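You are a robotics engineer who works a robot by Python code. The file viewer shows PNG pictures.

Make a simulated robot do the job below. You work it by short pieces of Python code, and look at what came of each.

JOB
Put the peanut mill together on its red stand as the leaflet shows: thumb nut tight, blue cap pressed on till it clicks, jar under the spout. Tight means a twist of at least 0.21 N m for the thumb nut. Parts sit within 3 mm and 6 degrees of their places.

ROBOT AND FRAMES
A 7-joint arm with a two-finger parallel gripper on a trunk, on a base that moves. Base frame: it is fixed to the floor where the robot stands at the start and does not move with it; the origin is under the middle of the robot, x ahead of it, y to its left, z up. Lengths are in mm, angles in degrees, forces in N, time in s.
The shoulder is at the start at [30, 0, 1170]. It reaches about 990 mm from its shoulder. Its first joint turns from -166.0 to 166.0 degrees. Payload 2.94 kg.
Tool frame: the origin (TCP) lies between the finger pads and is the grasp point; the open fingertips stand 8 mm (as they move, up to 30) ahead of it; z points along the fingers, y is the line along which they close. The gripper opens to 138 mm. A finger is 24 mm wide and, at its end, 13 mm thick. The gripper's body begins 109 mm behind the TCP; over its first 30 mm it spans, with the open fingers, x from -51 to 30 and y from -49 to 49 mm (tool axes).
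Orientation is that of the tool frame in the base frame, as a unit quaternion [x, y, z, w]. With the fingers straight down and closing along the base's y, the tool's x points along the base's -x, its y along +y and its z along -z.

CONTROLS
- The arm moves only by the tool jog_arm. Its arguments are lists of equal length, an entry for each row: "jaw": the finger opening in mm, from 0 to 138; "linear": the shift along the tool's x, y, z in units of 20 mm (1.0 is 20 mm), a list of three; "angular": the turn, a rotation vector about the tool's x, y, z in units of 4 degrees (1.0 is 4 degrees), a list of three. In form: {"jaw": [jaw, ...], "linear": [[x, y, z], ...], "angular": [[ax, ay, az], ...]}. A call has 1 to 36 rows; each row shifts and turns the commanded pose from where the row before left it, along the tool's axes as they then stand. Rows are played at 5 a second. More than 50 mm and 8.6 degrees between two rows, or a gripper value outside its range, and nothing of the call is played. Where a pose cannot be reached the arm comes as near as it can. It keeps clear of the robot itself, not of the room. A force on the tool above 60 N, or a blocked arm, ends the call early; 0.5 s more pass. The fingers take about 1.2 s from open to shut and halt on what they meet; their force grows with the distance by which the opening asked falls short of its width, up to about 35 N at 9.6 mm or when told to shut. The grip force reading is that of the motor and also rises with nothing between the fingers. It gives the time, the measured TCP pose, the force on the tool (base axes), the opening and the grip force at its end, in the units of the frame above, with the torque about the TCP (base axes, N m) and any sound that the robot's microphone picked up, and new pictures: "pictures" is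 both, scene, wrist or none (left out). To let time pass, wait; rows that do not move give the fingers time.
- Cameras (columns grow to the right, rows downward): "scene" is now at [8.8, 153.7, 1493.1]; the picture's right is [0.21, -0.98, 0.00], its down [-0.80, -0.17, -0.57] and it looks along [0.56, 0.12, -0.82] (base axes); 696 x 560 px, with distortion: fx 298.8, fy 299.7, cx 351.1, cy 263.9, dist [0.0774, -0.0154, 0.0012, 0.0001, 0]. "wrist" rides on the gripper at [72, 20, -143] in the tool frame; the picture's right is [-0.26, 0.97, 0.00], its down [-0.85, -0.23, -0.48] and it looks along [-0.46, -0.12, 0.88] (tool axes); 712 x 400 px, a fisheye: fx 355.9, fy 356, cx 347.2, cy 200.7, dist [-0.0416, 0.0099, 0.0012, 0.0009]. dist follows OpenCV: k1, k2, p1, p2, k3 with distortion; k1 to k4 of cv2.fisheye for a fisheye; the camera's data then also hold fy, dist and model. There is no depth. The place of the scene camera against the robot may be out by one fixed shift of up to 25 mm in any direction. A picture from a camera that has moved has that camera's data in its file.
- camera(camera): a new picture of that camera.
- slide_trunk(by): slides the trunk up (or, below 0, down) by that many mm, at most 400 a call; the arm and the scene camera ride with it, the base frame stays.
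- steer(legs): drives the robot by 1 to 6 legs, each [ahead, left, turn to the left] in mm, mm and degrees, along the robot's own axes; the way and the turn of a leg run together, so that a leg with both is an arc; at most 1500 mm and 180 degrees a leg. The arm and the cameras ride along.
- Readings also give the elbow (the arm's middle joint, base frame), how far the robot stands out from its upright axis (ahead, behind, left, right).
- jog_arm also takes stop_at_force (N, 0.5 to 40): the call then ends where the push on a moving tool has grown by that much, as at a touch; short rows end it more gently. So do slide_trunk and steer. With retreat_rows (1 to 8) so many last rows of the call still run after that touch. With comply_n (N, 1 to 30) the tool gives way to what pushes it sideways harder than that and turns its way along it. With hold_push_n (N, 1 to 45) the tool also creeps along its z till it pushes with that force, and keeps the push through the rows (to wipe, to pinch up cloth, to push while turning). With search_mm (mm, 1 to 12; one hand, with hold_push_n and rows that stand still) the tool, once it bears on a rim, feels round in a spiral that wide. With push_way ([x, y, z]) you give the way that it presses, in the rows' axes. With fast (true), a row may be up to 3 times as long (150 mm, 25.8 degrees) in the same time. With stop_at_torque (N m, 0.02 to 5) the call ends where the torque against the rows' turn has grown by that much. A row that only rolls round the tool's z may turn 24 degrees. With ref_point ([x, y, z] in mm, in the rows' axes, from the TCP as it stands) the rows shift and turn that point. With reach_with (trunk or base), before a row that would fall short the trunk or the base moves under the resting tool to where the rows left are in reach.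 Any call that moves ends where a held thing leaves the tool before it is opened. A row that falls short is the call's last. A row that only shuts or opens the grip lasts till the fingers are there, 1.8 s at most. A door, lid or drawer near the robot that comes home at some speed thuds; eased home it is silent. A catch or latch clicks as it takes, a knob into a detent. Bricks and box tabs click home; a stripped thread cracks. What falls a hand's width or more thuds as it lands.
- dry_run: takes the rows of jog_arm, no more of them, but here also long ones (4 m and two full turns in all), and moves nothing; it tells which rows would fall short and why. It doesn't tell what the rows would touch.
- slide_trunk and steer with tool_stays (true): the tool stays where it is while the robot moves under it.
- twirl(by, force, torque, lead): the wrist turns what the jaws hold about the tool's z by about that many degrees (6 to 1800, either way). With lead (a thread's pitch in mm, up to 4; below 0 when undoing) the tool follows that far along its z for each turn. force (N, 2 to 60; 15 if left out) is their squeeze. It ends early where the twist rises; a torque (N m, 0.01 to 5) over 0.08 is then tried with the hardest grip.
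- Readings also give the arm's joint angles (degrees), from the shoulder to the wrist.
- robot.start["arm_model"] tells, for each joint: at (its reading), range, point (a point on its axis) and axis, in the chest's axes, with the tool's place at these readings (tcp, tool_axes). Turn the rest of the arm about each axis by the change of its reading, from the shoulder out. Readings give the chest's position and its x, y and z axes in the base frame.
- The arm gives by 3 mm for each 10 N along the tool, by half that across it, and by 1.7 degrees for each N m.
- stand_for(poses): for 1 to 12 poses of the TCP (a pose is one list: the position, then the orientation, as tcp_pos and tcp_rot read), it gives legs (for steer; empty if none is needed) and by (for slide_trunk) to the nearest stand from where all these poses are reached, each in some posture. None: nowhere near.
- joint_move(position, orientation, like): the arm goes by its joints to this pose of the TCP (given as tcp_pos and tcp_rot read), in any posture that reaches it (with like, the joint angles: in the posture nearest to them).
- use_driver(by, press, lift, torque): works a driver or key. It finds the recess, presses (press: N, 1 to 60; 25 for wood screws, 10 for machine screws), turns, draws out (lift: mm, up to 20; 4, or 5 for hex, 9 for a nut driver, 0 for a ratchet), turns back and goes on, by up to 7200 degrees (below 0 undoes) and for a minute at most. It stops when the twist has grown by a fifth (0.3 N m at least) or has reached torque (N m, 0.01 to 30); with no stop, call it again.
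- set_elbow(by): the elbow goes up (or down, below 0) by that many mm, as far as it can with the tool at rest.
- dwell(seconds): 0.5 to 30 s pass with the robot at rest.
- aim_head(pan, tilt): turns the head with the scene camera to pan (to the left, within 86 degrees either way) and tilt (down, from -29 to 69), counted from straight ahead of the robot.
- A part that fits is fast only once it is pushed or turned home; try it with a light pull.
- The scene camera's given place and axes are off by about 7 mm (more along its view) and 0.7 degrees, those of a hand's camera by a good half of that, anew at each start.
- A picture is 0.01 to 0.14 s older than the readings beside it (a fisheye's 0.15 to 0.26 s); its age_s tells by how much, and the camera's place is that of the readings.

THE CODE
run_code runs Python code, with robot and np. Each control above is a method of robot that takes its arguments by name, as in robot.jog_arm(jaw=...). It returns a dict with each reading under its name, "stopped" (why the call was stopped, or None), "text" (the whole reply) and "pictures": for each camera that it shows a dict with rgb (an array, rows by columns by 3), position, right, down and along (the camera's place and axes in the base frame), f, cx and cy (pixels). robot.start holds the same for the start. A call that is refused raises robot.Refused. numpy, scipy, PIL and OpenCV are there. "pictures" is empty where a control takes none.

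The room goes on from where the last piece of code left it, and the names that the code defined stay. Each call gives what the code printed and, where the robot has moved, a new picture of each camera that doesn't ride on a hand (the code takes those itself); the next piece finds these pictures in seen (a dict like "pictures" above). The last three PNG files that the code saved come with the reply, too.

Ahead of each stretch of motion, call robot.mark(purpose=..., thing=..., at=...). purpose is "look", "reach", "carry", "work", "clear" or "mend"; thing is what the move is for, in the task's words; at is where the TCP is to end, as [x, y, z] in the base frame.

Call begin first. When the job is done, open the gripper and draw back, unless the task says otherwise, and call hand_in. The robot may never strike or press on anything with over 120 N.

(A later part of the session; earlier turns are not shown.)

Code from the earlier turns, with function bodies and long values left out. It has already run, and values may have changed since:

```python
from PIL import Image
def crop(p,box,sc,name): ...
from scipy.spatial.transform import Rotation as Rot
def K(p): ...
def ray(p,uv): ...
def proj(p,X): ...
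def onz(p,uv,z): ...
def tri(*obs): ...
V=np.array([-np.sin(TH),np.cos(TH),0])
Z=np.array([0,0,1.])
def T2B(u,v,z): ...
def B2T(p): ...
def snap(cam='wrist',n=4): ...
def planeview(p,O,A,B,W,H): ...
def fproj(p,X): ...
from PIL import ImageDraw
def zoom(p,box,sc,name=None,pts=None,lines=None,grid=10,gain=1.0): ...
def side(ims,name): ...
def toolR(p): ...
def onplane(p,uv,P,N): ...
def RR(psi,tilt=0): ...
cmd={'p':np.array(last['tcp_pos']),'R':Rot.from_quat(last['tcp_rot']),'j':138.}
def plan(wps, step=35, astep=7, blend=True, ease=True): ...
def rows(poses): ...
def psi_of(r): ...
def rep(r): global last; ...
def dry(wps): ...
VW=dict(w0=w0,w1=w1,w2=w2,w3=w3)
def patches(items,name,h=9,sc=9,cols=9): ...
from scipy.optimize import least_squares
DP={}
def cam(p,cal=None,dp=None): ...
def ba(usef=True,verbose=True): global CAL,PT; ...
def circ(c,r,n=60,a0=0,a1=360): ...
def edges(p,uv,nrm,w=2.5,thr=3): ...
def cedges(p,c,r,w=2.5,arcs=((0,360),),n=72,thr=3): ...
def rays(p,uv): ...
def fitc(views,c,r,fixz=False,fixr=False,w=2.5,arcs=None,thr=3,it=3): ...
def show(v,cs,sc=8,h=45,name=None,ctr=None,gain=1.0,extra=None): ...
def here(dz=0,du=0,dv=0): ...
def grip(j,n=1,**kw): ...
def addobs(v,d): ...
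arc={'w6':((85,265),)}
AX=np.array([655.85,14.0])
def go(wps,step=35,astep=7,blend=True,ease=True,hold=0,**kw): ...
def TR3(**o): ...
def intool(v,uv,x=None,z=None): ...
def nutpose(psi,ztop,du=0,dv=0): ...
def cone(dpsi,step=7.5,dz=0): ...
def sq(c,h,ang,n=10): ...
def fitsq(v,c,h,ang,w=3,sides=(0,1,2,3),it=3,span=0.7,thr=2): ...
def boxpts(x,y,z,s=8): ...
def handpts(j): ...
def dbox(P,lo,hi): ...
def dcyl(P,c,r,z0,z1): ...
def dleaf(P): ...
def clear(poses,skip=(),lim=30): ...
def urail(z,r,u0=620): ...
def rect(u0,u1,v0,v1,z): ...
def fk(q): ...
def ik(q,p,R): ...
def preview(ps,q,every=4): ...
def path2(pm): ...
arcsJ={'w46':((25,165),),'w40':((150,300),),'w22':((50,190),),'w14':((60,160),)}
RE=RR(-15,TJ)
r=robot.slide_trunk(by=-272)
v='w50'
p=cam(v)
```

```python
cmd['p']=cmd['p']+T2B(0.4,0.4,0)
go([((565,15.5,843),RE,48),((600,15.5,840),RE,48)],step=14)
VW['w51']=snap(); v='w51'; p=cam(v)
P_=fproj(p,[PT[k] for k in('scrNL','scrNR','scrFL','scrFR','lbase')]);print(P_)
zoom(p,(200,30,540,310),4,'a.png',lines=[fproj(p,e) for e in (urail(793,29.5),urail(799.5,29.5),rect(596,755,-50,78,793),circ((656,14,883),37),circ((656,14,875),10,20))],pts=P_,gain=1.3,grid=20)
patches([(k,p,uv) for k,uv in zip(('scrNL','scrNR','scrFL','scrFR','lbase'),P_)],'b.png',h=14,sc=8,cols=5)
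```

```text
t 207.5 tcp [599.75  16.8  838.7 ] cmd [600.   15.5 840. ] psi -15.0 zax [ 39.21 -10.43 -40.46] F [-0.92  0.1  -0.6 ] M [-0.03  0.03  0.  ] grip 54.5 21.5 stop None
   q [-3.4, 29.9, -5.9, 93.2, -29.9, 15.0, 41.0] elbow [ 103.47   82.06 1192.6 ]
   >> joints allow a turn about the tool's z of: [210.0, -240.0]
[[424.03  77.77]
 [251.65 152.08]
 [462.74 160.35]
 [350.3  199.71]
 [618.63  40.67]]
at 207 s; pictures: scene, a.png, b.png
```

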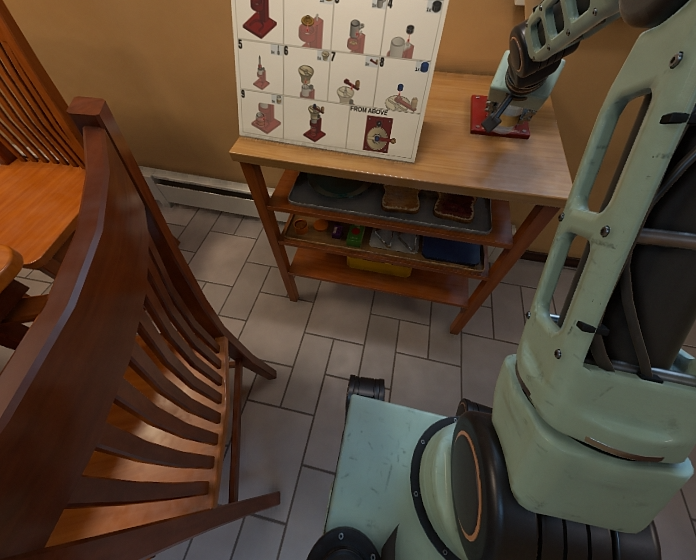

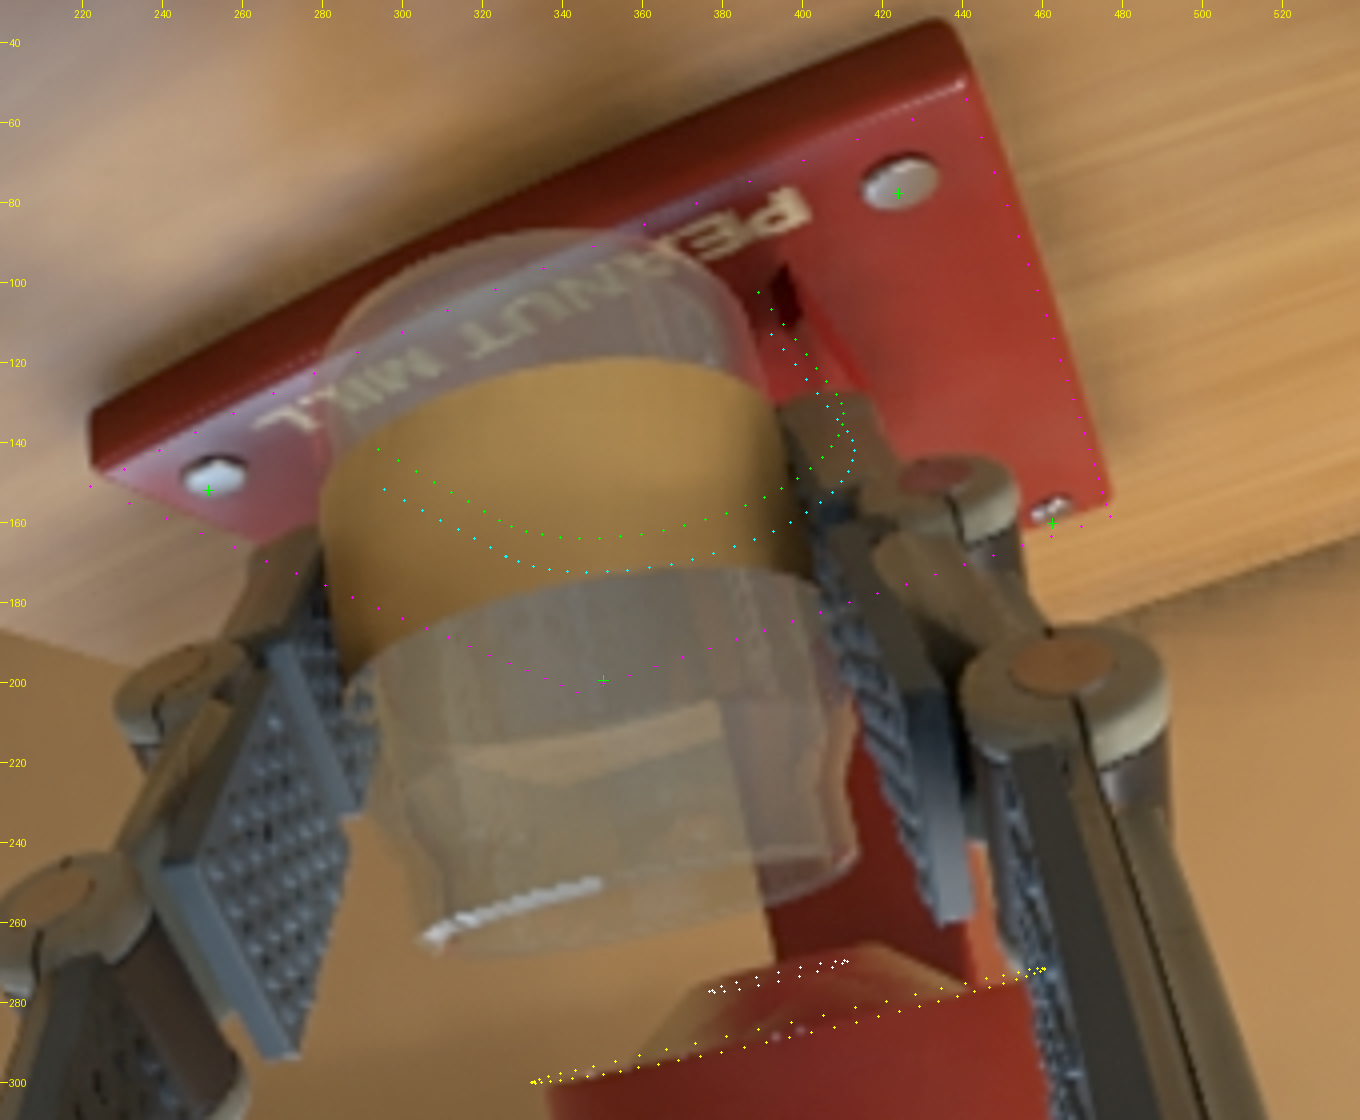

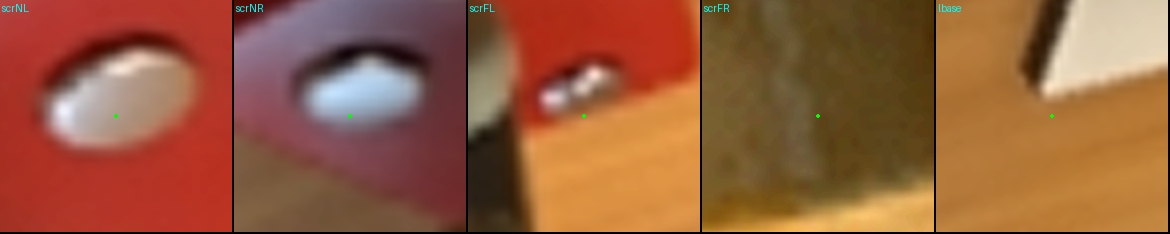

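```python
def pnp(v,obs):
    ks=list(obs); f=lambda d:np.r_[(fproj(cam(v,dp=d),[PT[k] for k in ks])-np.array([obs[k] for k in ks])).ravel()/0.4,d/np.array([2,2,2,.15,.15,.15])]
    s=least_squares(f,np.zeros(6)); DP[v]=s.x; print('   pnp',B2T(s.x[:3]),s.x[3:],'tcp',B2T(cam(v)['t']),'res',np.abs(s.fun[:-6]).max()*0.4); return B2T(cam(v)['t'])
tt=pnp('w51',dict(scrNL=(424.6,75.7),scrNR=(253.3,149.2),scrFL=(462.4,156.8),lbase=(617.6,38.4)))
d=np.array([645.9,16.7,838.3])-tt; print(d)
p0=np.array(here())
r=go([(p0+[d[0]-8,d[1],d[2]],RE,48)],step=5,stop_at_force=4)
if not r['stopped']: r=go([(p0+[d[0]+5,d[1],d[2]],RE,48)],step=1.2,ease=False,stop_at_force=2.5)
VW['w52']=snap(); v='w52'; p=cam(v)
P_=fproj(p,[PT[k] for k in('scrNL','scrNR','scrFL','lbase')]);print(P_)
zoom(p,(160,10,540,310),4,'a.png',pts=P_,gain=1.3,grid=20)
patches([(k,p,uv) for k,uv in zip(('scrNL','scrNR','scrFL','lbase'),P_)],'b.png',h=16,sc=8,cols=5)
```

```text
pnp [-1.26 -0.6   1.92] [ 0.09 -0.28 -0.04] tcp [598.49  16.2  840.62] res 0.7137657477000232
[47.41  0.5  -2.32]
t 209.8 tcp [639.73  18.89 836.5 ] cmd [639.41  16.   837.68] psi -15.1 zax [ 39.2  -10.47 -40.46] F [ 0.57 -0.82 -0.6 ] M [ 0.    0.   -0.01] grip 54.5 21.2 stop None
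   q [-1.2, 35.7, -2.9, 83.8, -28.1, 18.6, 38.3] elbow [ 129.78   75.26 1172.8 ]
   >> joints allow a turn about the tool's z of: [200.0, -240.0]
t 212.5 tcp [649.68  16.16 837.4 ] cmd [649.68  16.   837.68] psi -15.1 zax [ 39.27 -10.49 -40.39] F [-1.9  -0.94 -0.1 ] M [-0.08  0.03 -0.03] grip 54.5 21.0 stop stopped in row 11: the force on the tool changed by as much as was asked; the commanded pose now lies on the row's line, as far along as the tool got
   q [-0.8, 37.4, -2.3, 81.0, -27.7, 19.8, 37.6] elbow [ 135.69   74.32 1164.9 ]
   >> joints allow a turn about the tool's z of: [200.0, -230.0]
   >> stopped in row 11: the force on the tool changed by as much as was asked; the commanded pose now lies on the row's line, as far along as the tool got
[[391.6   15.45]
 [187.99 124.43]
 [454.91 140.08]
 [637.5  -11.67]]
at 212 s; pictures: scene, a.png, b.png
```

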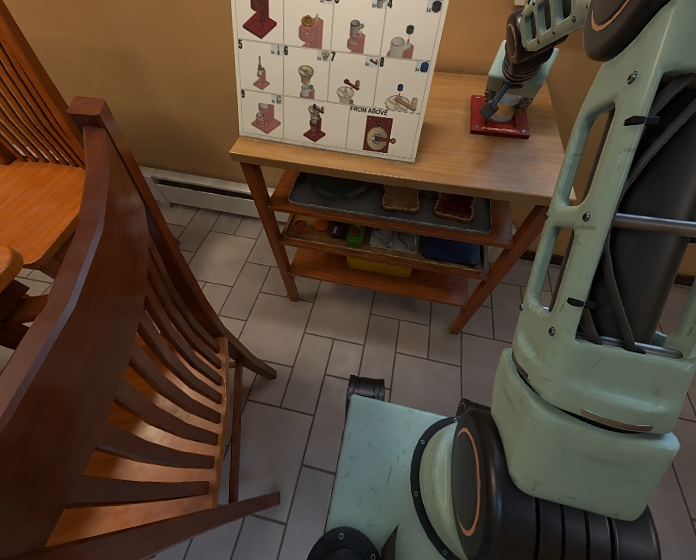

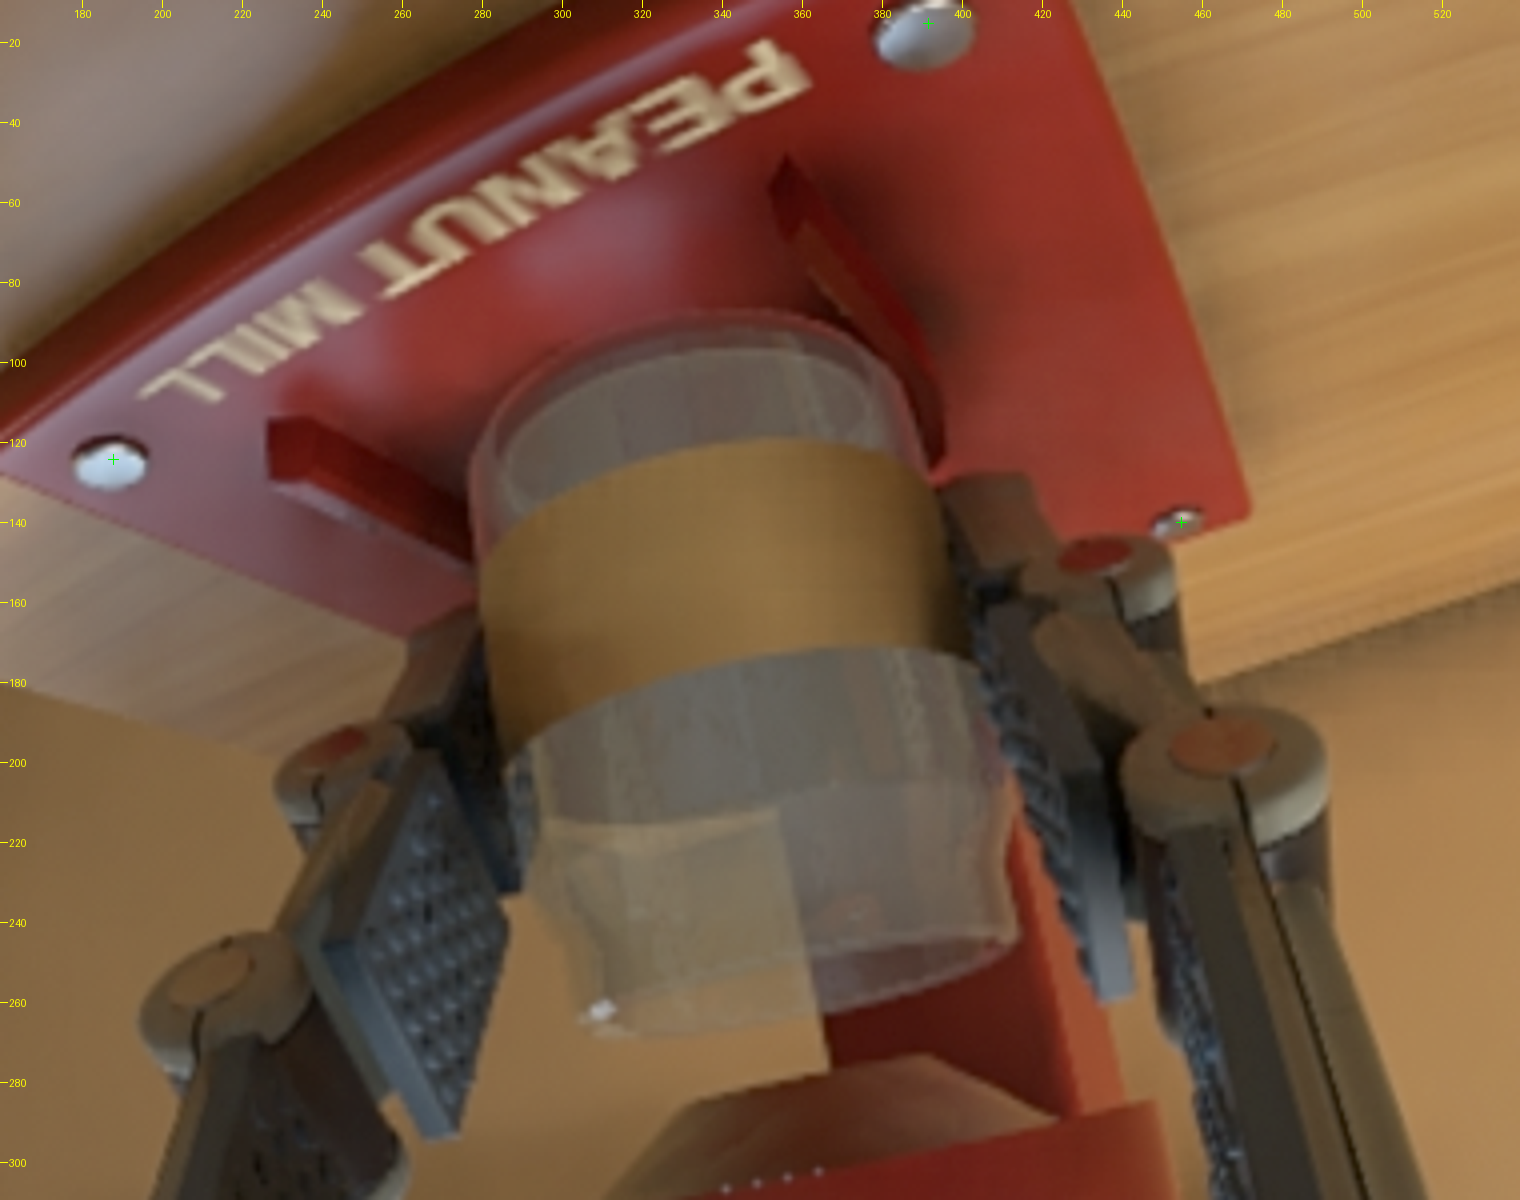

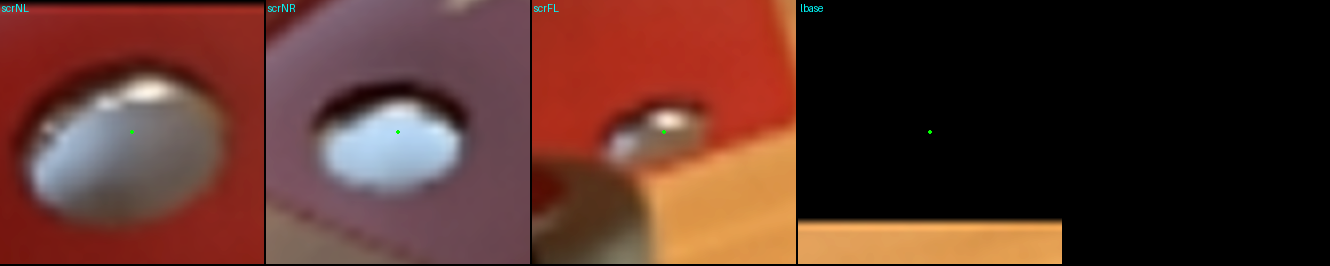

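```python
tt=pnp('w52',dict(scrNL=(390.6,17.3),scrNR=(187.1,125.3),scrFL=(454,140.4)))
dv=float(np.clip(16.7-tt[1],-0.6,0.6))
go([(here(-0.5,-1.5,dv),RE,48)],ease=False)
r=go([(here(-6),RE,48)],step=0.8,ease=False,stop_at_force=2.5)
VW['w53']=snap(n=2); zoom(VW['w53'],(160,0,540,310),3,'a.png',gain=1.3,grid=20)
```

```text
pnp [-0.24  0.71 -0.21] [-0.02 -0.12  0.06] tcp [649.44  16.87 837.19] res 0.28259627313632407
t 212.8 tcp [648.77  19.1  837.  ] cmd [648.18  15.83 837.18] psi -15.1 zax [ 39.27 -10.49 -40.39] F [-1.46 -1.83 -0.5 ] M [-0.05 -0.   -0.05] grip 54.5 21.5 stop None
   q [-1.0, 37.3, -2.4, 81.1, -27.8, 19.7, 37.7] elbow [ 137.21   75.39 1161.7 ]
   >> joints allow a turn about the tool's z of: [200.0, -230.0]
t 214.3 tcp [648.58  19.17 837.  ] cmd [648.18  15.83 836.4 ] psi -15.1 zax [ 39.27 -10.49 -40.39] F [ 0.09 -0.66  0.9 ] M [-0.02  0.04 -0.04] grip 54.5 20.8 stop stopped in row 5: the force on the tool changed by as much as was asked; the commanded pose now lies on the row's line, as far along as the tool got
   q [-0.8, 37.2, -2.3, 81.2, -27.7, 19.7, 37.5] elbow [ 137.21   75.39 1161.7 ]
   >> joints allow a turn about the tool's z of: [200.0, -230.0]
   >> stopped in row 5: the force on the tool changed by as much as was asked; the commanded pose now lies on the row's line, as far along as the tool got
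at 214 s; pictures: scene, a.png
```

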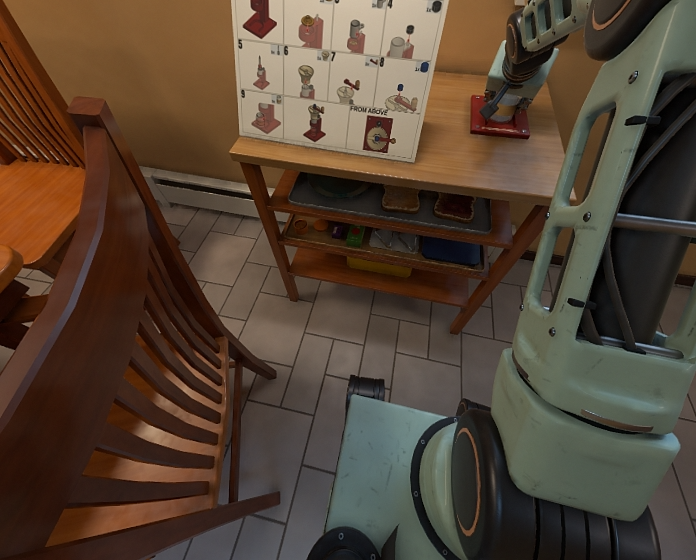

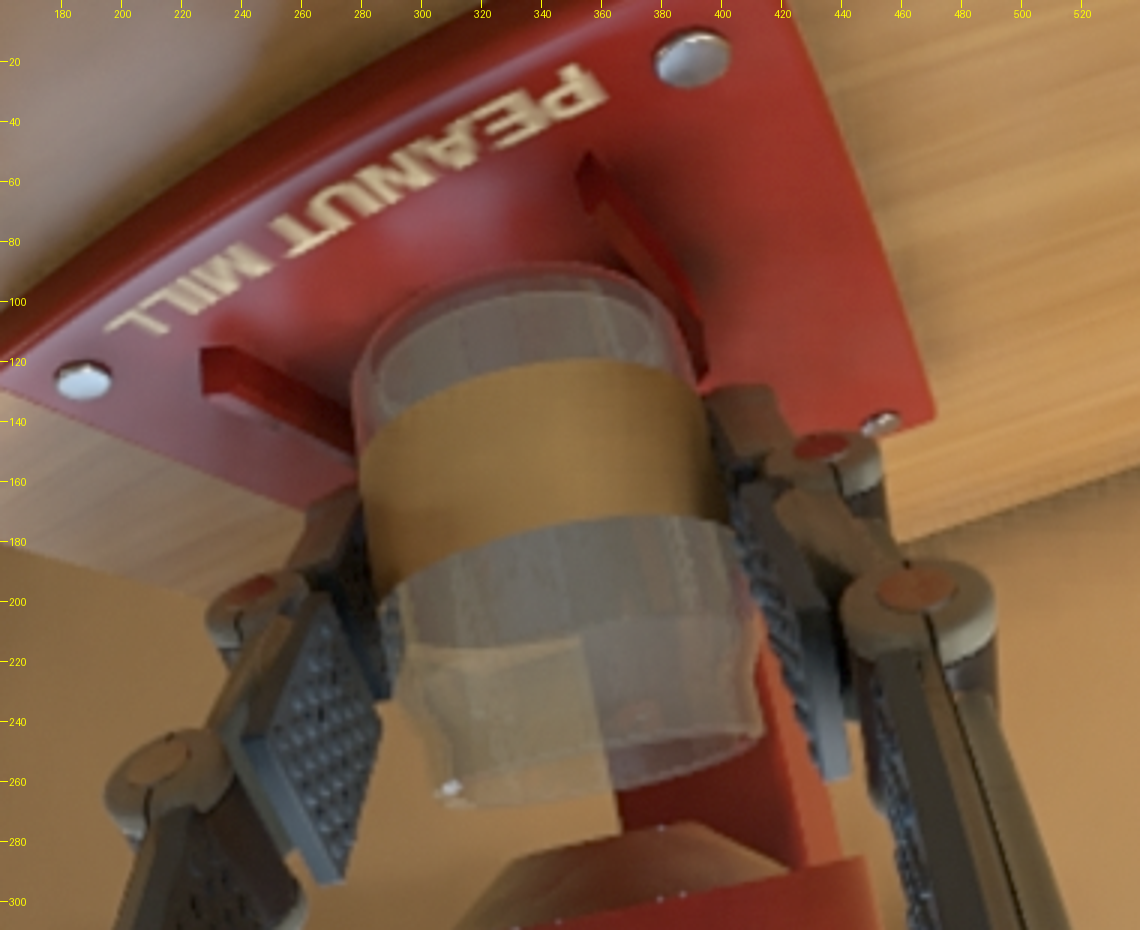

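```python
it=[]
for v in('w46','w47','w22'):
    for k in('scrNL','scrNR','scrFL','lbase','win'):
        uv=fproj(cam(v),PT[k])[0]; it.append((k+v+str(uv.round(1)),VW[v],uv))
patches(it,'a.png',h=12,sc=9,cols=5)
ex=[urail(793,29.5),urail(800,29.5)]
side([show('w19',[np.r_[AX,793,1]],7,45,extra=ex,gain=1.6,ctr=(255,95)),show('w10',[np.r_[AX,793,1]],9,30,extra=ex,gain=1.6,ctr=(40,212))],'b.png')
side([show('w46',[np.r_[AX,793,1]],8,50,extra=ex,gain=1.6,ctr=(160,205)),show('w22',[np.r_[AX,793,1]],9,36,extra=ex,gain=1.6,ctr=(175,232))],'c.png')
```

```text
at 214 s; pictures: a.png, b.png, c.png
```

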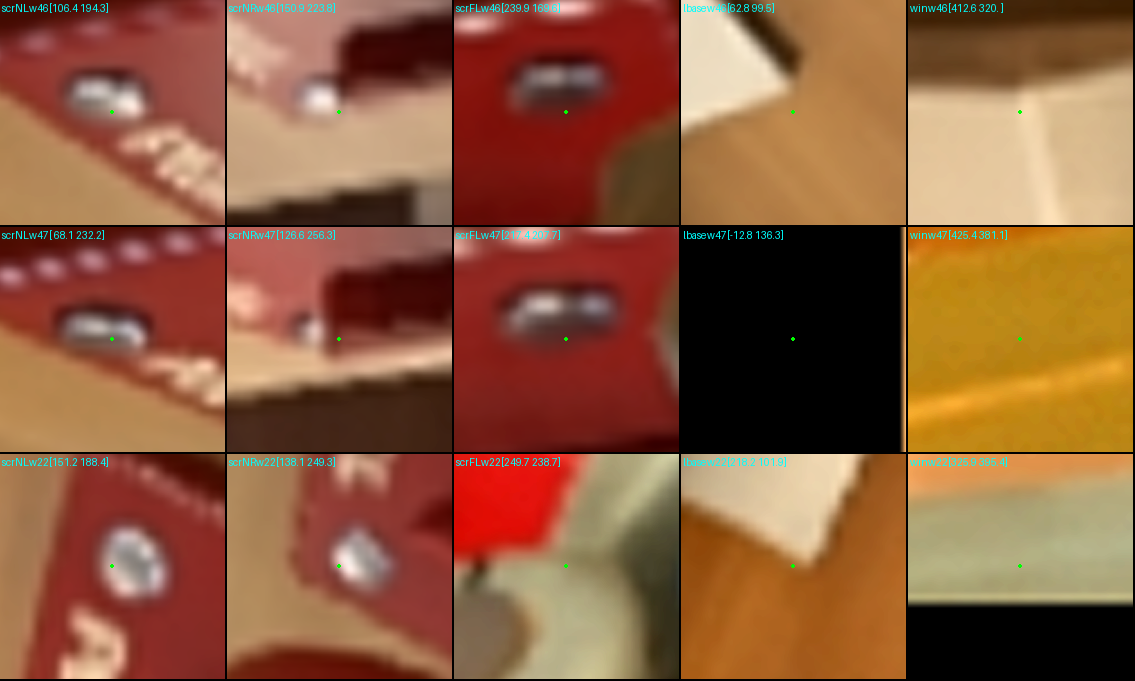

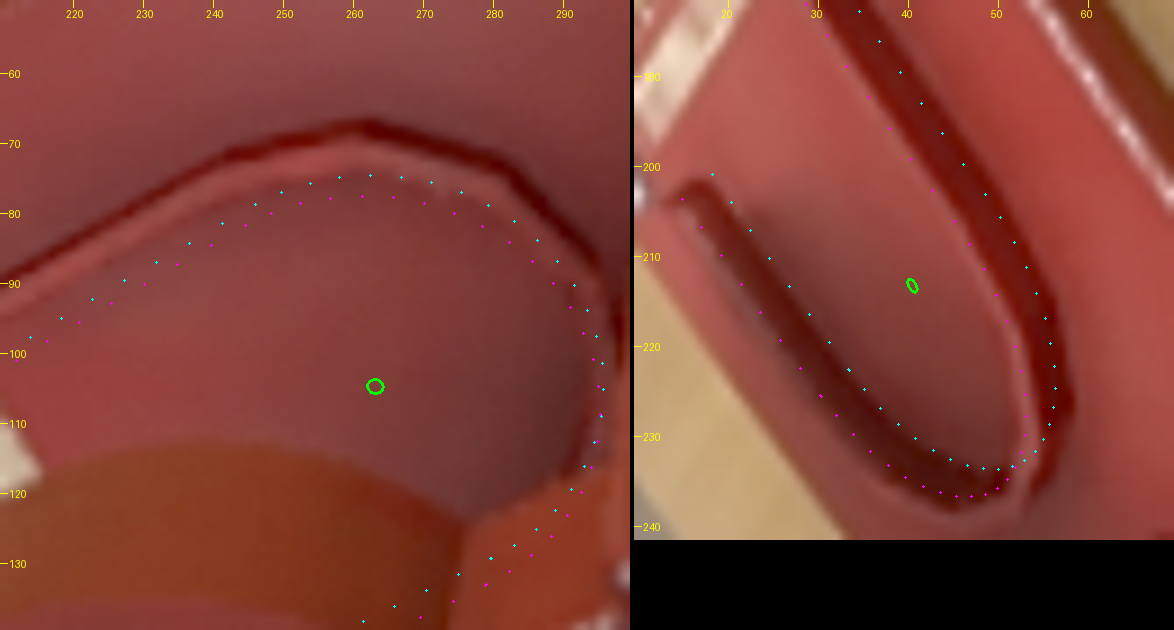

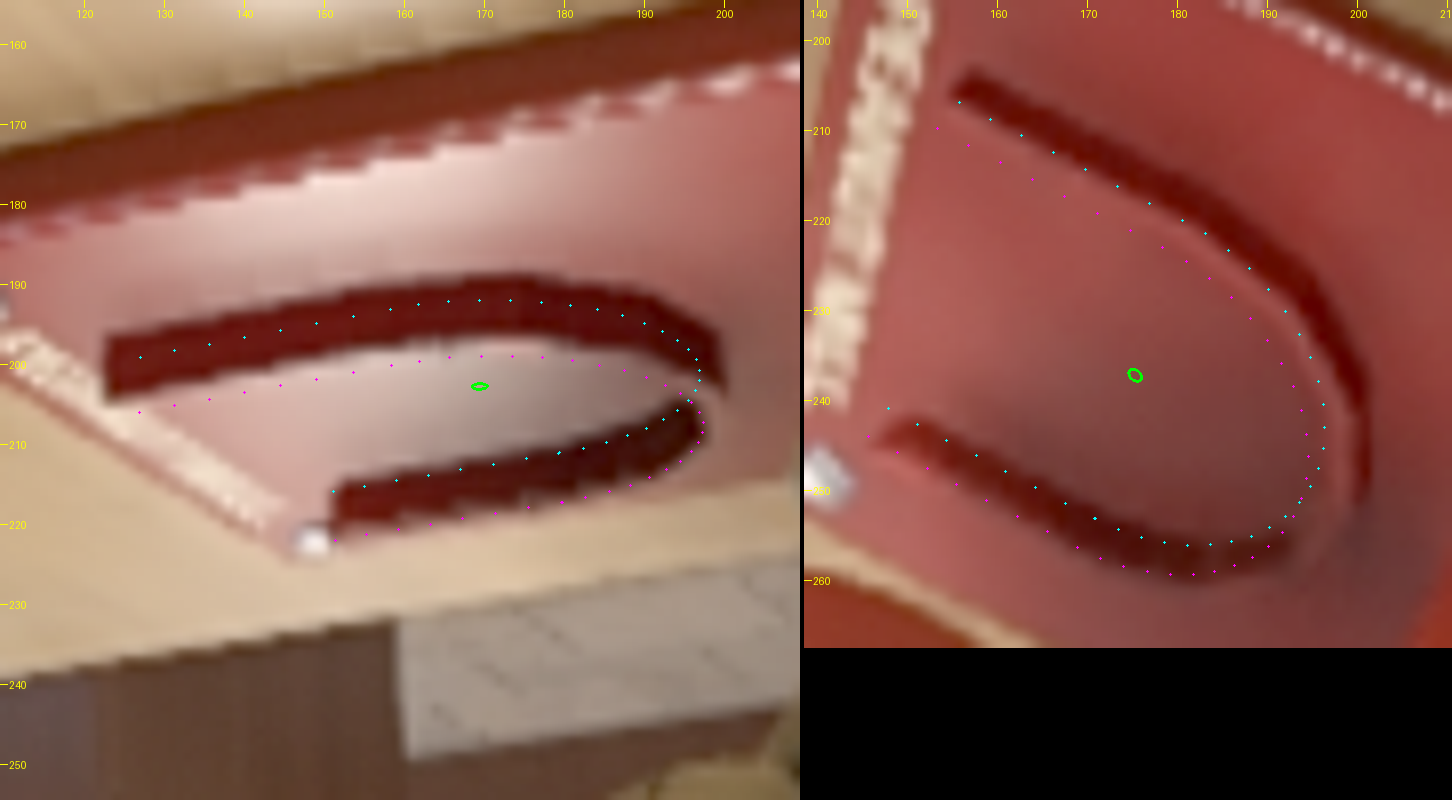

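```python
pnp('w46',dict(scrNL=(105.8,192.7),scrNR=(148.9,222),scrFL=(239.1,166.6),lbase=(62.9,97),win=(412.9,317.3)))
t47=pnp('w47',dict(scrNL=(67.2,231.5),scrNR=(124.3,255.2),scrFL=(fproj(cam('w47'),PT['scrFL'])[0]+[-0.7,-2.7]).tolist()))
pnp('w22',dict(scrNL=(153.4,188),scrNR=(140.6,248.5),lbase=(220.1,102.1)))
jr=fitc(['w6','w22','w46'],(822,135.6,849),25.6,w=1.5)
l0=fitc(['w46','w22'],(821,135.6,798),28.2,w=2.5,arcs=arcsJ)
l1=fitc(['w46','w22'],(821,135.6,823),28.2,w=2.5,arcs=arcsJ)
m0=fitc(['w47'],l0[:3],l0[3],w=3,arcs={'w47':((35,160),)},fixr=True,fixz=True)
m1=fitc(['w47'],l1[:3],l1[3],w=3,arcs={'w47':((35,160),(230,320))},fixr=True,fixz=True)
c=cam('w47'); JT=c['Rt'].inv().apply(T2B(*((m0[:3]+m1[:3])/2))-c['t']); print(JT)
pnp('w53',dict(scrNL=(390.5,19.2),scrNR=(187.3,126.3),scrFL=(453.5,140.9)))
c=cam('w53'); print('jar centre',B2T(c['t']+c['Rt'].apply(JT)),'axis',fitc(['w1','w2','w3','w6','w9'],(656,14,913),29.5,w=2,arcs=arc)[:2])
```

```text
pnp [-0.46 -0.67  1.93] [-0.03 -0.24  0.16] tcp [806.58 189.41 871.83] res 1.116437943941321
   pnp [-0.14 -1.12  1.36] [ 0.01 -0.21  0.18] tcp [818.14 143.88 825.16] res 1.0691518734077903
   pnp [-1.12  0.47  2.66] [-0.12  0.03 -0.09] tcp [759.22 259.68 987.26] res 0.3739324414835039
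   circle [821.97 134.52 848.75  25.48] n [53, 61, 22] med px 0.39
   circle [819.27 138.7  802.41  27.73] n [27, 25] med px 0.19
   circle [819.64 137.82 826.12  28.37] n [27, 25] med px 0.35
   circle [820.05 139.18 802.41  27.73] n [25] med px 0.23
   circle [820.26 138.49 826.12  28.37] n [43] med px 0.52
[ 3.93  0.49 11.5 ]
   pnp [ 0.22 -1.86  0.02] [-0.03 -0.19  0.1 ] tcp [648.8   17.31 837.02] res 0.398047726712889
   circle [656.19  14.14 913.43  29.49] n [59, 16, 16, 36, 49] med px 0.26
jar centre [654.17  16.4  826.13] axis [656.19  14.14]
at 214 s; pictures: none, as the robot has not moved
```

```python
def neararc(v,c,h=65):
    d=B2T(cam(v)['position'])[:2]-np.array(c[:2]); a=np.degrees(np.arctan2(d[1],d[0])); return ((a-h,a+h),)
vs=['w1','w6','w22','w40','w46','w28']; AJ={v:neararc(v,(821,135)) for v in vs}
l1=fitc(vs,(821.5,135.2,824),28.2,w=2.5,arcs=AJ)
l0=fitc(vs,(821.5,135.2,800),28.2,w=2.5,arcs=AJ)
side([show(v,[l0,l1,jr],4,60,gain=1.2,ctr=fproj(cam(v),T2B(821,135,820))[0]) for v in('w6','w40','w46')],'a.png')
m0=fitc(['w47'],l0[:3],l0[3],w=3,arcs={'w47':((35,160),)},fixr=True,fixz=True)
m1=fitc(['w47'],l1[:3],l1[3],w=3,arcs={'w47':((35,160),(230,320))},fixr=True,fixz=True)
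c=cam('w47')
for X in (l0,l1,m0,m1,jr):
    JT=c['Rt'].inv().apply(T2B(*X[:3])-c['t']); JT[1]=0; c5=cam('w53'); print('jar centre',B2T(c5['t']+c5['Rt'].apply(JT)))
```

```text
circle [819.94 135.51 825.09  28.78] n [25, 26, 24, 25, 25, 26] med px 0.35
   circle [819.68 136.49 801.38  28.39] n [24, 24, 23, 13, 26, 25] med px 0.29
   circle [820.41 136.65 801.38  28.39] n [24] med px 0.20
   circle [820.74 135.5  825.09  28.78] n [43] med px 0.54
jar centre [656.12  15.38 813.26]
jar centre [657.05  15.11 836.97]
jar centre [656.17  15.36 813.26]
jar centre [657.27  15.05 836.96]
jar centre [658.46  14.7  860.62]
at 214 s; pictures: a.png
```

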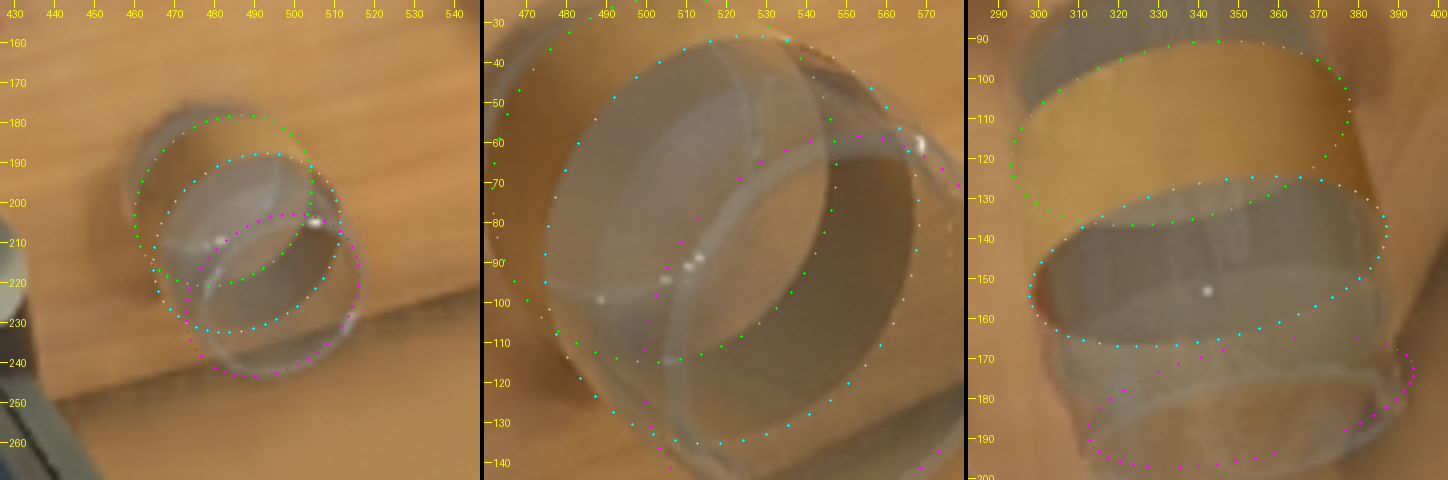

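```python
p0=np.array(here()); back=np.array([-np.cos(np.radians(15)),np.sin(np.radians(15)),0])
W=[(p0+45*back+[0,0,12],RE,74),(p0+110*back+[0,0,50],RE,74)]
clear(plan(W,step=10),skip=('jar',),lim=25)
robot.mark(purpose='clear',thing='jar',at=T2B(*W[-1][0]).tolist())
grip(74)
go(W,step=18)
VW['w54']=snap(); v='w54'; p=cam(v)
P_=fproj(p,[PT[k] for k in('scrNL','scrNR','scrFL','lbase')]);print(P_)
zoom(p,(0,0,712,400),2,'a.png',gain=1.3,grid=0,lines=[fproj(p,circ((656.2,14.1,z),28.5,50)) for z in (813.3,837)])
patches([(k,p,uv) for k,uv in zip(('scrNL','scrNR','scrFL','lbase'),P_)],'b.png',h=14,sc=8,cols=5)
```

```text
('fing', 'ring') (8.4, [644.0, 17.0, 837.0])
   ('fing', 'plate') (12.7, [644.0, 17.0, 837.0])
t 214.8 tcp [648.65  19.36 837.  ] cmd [648.18  15.83 836.4 ] psi -15.1 zax [ 39.27 -10.49 -40.39] F [-0.06  0.44 -1.  ] M [-0.   -0.03  0.01] grip 74.1 0.0 stop None
   q [-0.8, 37.2, -2.3, 81.2, -27.7, 19.7, 37.5] elbow [ 137.21   75.39 1161.7 ]
   >> mean force: [0.23, -0.36, 0.01]
   >> joints allow a turn about the tool's z of: [200.0, -230.0]
t 217.0 tcp [540.37  45.98 885.8 ] cmd [541.92  44.3  886.4 ] psi -15.1 zax [ 39.27 -10.49 -40.39] F [-0.29 -1.17 -0.6 ] M [-0.03 -0.04 -0.01] grip 74.1 0.0 stop None
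   q [-11.4, 18.4, -10.5, 103.1, -32.0, 17.8, 45.1] elbow [  37.87   92.54 1228.1 ]
   >> joints allow a turn about the tool's z of: [210.0, -240.0]
[[386.69  80.74]
 [266.7  134.63]
 [430.3  144.17]
 [545.65  45.29]]
at 217 s; pictures: scene, a.png, b.png
```

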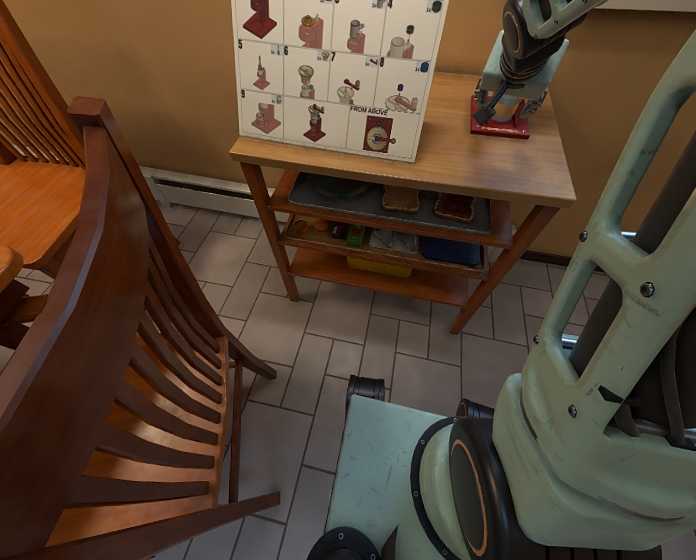

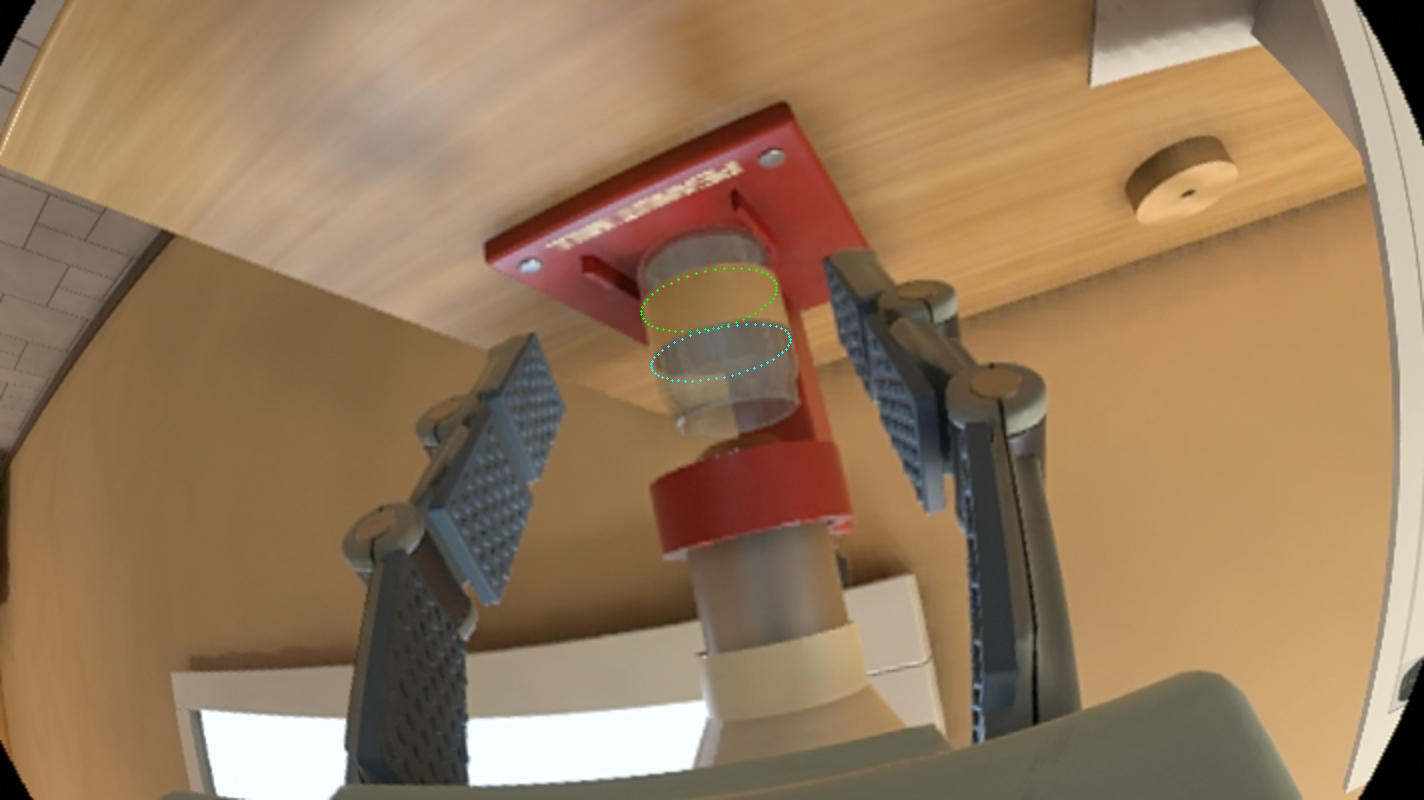

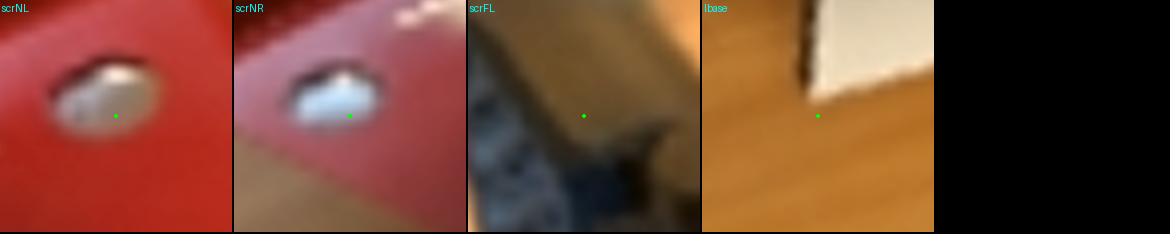

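```python
pnp('w54',dict(scrNL=(385.6,78.8),scrNR=(265,132.6),lbase=(544.7,43.6),win=(456.5,287)))
f0=fitc(['w54'],(656.2,14.1,813.3),28.4,w=3,fixr=True,fixz=True,arcs={'w54':neararc('w54',AX,75)})
f1=fitc(['w54'],(656.2,14.1,837),28.5,w=3,fixr=True,fixz=True,arcs={'w54':neararc('w54',AX,75)})
f2=fitc(['w53','w54'],(656.2,14.1,837),28.5,w=3,arcs={k:neararc(k,AX,70) for k in('w53','w54')})
kn=onz(cam('w45'),(285,140),1041);k0=onz(cam('w45'),(250,157),1041); print('crank edge',B2T(kn),B2T(k0))
show('w54',[f0,f1,np.r_[AX,913.3,37],np.r_[AX,950.5,30.5]],4,135,'a.png',ctr=(365,235),gain=1.3)
```

```text
pnp [1.04 0.34 1.13] [ 0.07 -0.02 -0.28] tcp [541.41  46.32 886.93] res 1.5629773715716055
   circle [655.01  15.59 813.3   28.4 ] n [30] med px 0.24
   circle [656.07  15.52 837.    28.5 ] n [29] med px 0.23
   circle [649.28  18.45 839.56  27.18] n [28, 27] med px 0.40
crank edge [ 648.96  -27.53 1041.  ] [ 646.87  -56.82 1041.  ]
at 217 s; pictures: a.png
```

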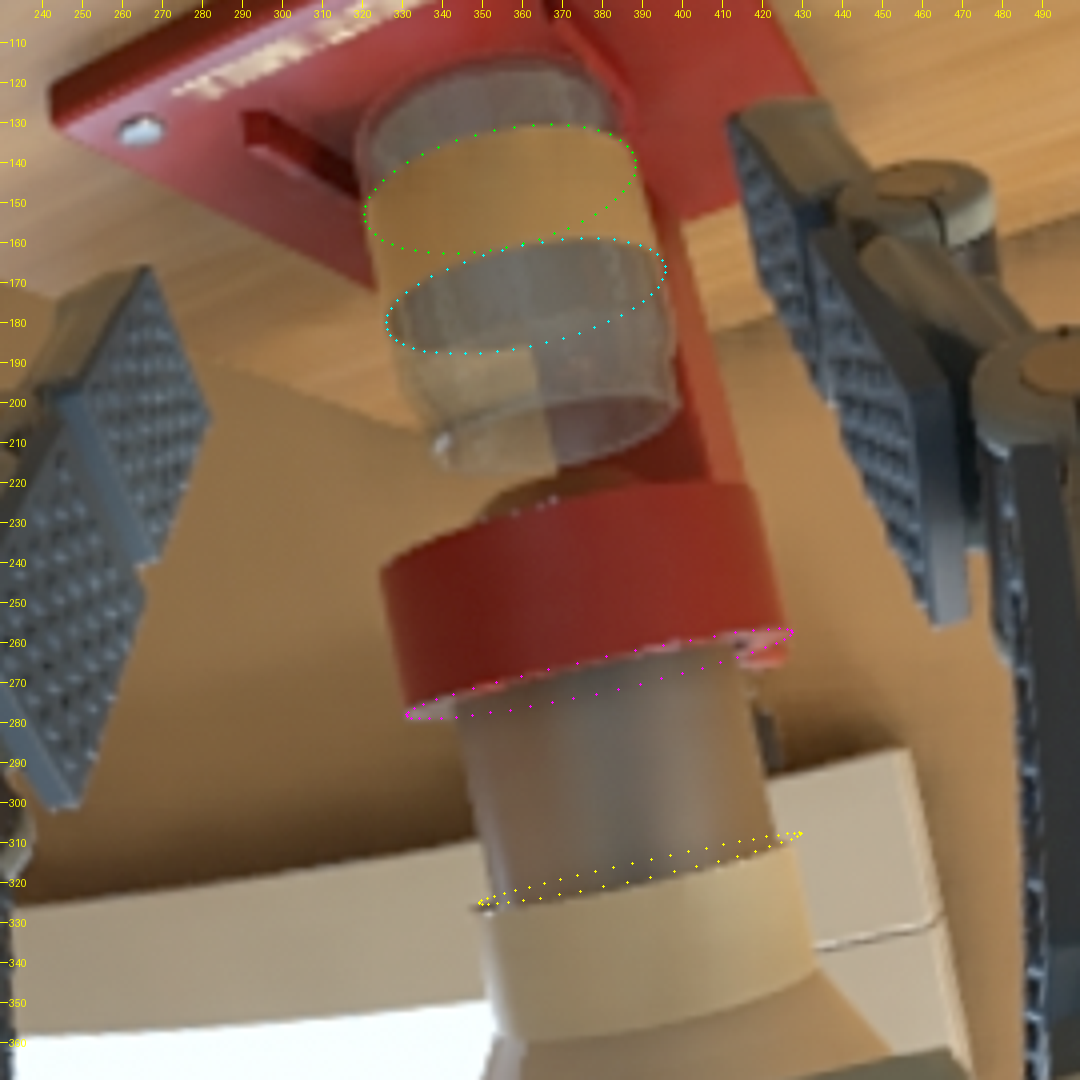

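```python
def top(v,z,u0,u1,v0,v1,s=6): return Image.fromarray(planeview(cam(v),T2B(u1,v1,z),T2B(u1,v0,z),T2B(u0,v1,z),int((v1-v0)*s),int((u1-u0)*s)))
def line(v,u,z,vs,w=4):
    p=cam(v);P=np.array([T2B(u,x,z) for x in vs]);uv=fproj(p,P);t=fproj(p,P+0.1*V)-uv;t/=np.linalg.norm(t,axis=1)[:,None]
    Q=np.array([B2T(onz(p,q,z)) for q in edges(p,uv,np.stack([t[:,1],-t[:,0]],1),w,2)])
    s=least_squares(lambda a:Q[:,0]-a[0]-a[1]*(Q[:,1]-14),[u,0],loss='cauchy',f_scale=0.2); print('   u at axis %.1f angle %.1f n %d'%(s.x[0],np.degrees(np.arctan(s.x[1])),len(Q)))
line('w45',663,1041,np.linspace(-48,-5,30)); line('w45',663,1020,np.linspace(32,58,20)); line('w45',649,1020,np.linspace(30,58,20))
im=top('w45',1041,600,712,-95,75);d=ImageDraw.Draw(im);d.line([(0,(712-656.2)*6),(im.width,(712-656.2)*6)],fill=(0,255,0));im.save('a.png')
sc=snap('scene',3); zoom(sc,(460,20,580,150),7,'b.png')
```

```text
u at axis 662.4 angle 0.9 n 27
   u at axis 663.8 angle 0.1 n 20
   u at axis 650.0 angle -0.1 n 20
at 217 s; pictures: a.png, b.png
```

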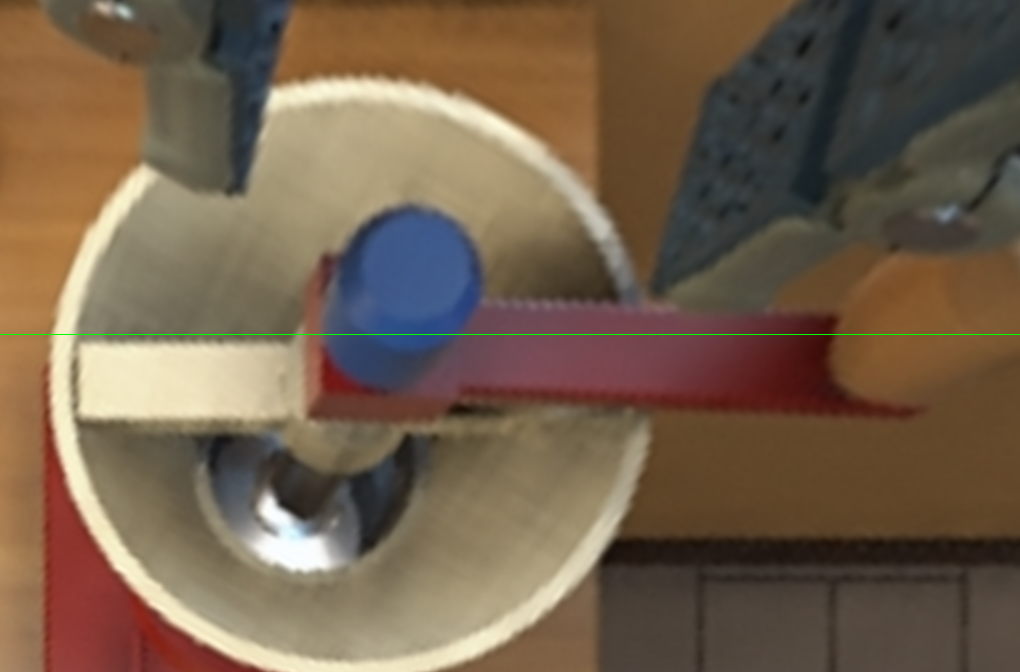

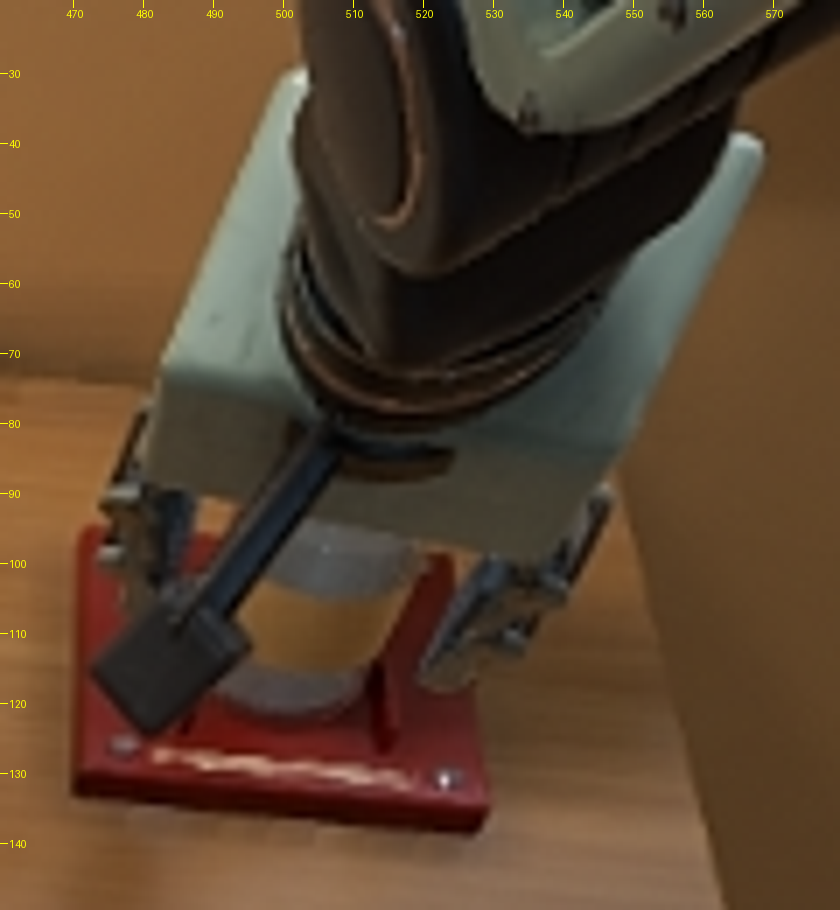

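```python
q=dict(sc); f=lambda d:(fproj({**sc,'position':sc['position']+T2B(d[0],d[1],0)},[PT['scrNL'],PT['scrNR']])-np.array([(477.2,126),(523.4,130.7)])).ravel()
s=least_squares(f,[0,0]); q['position']=sc['position']+T2B(*s.x,0); print(s.x,s.fun)
zoom(q,(465,85,535,142),14,'a.png',lines=[fproj(q,circ((656.2,14.1,z),r_,24,100,250)) for z,r_ in((793,27),(813.3,28.4),(837,28.5))])
```

```text
[-22.62  -4.11] [ 0.36  0.44 -0.35 -0.38]
at 217 s; pictures: a.png
```

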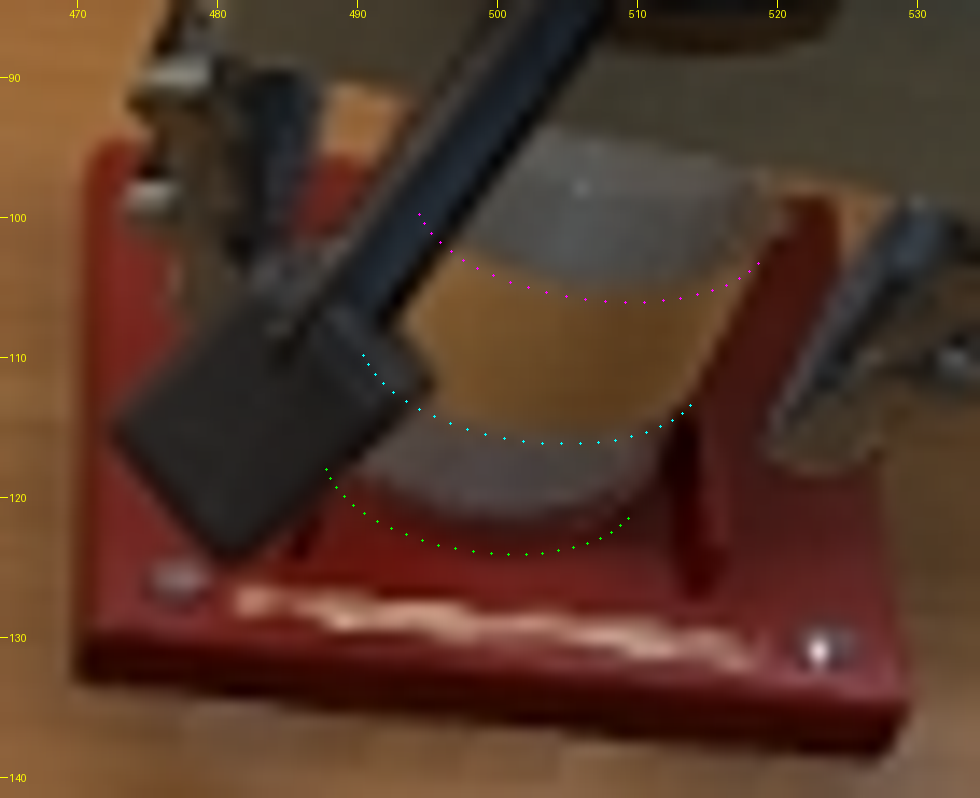

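Request:
hand_in()

```text
Handed in.
```

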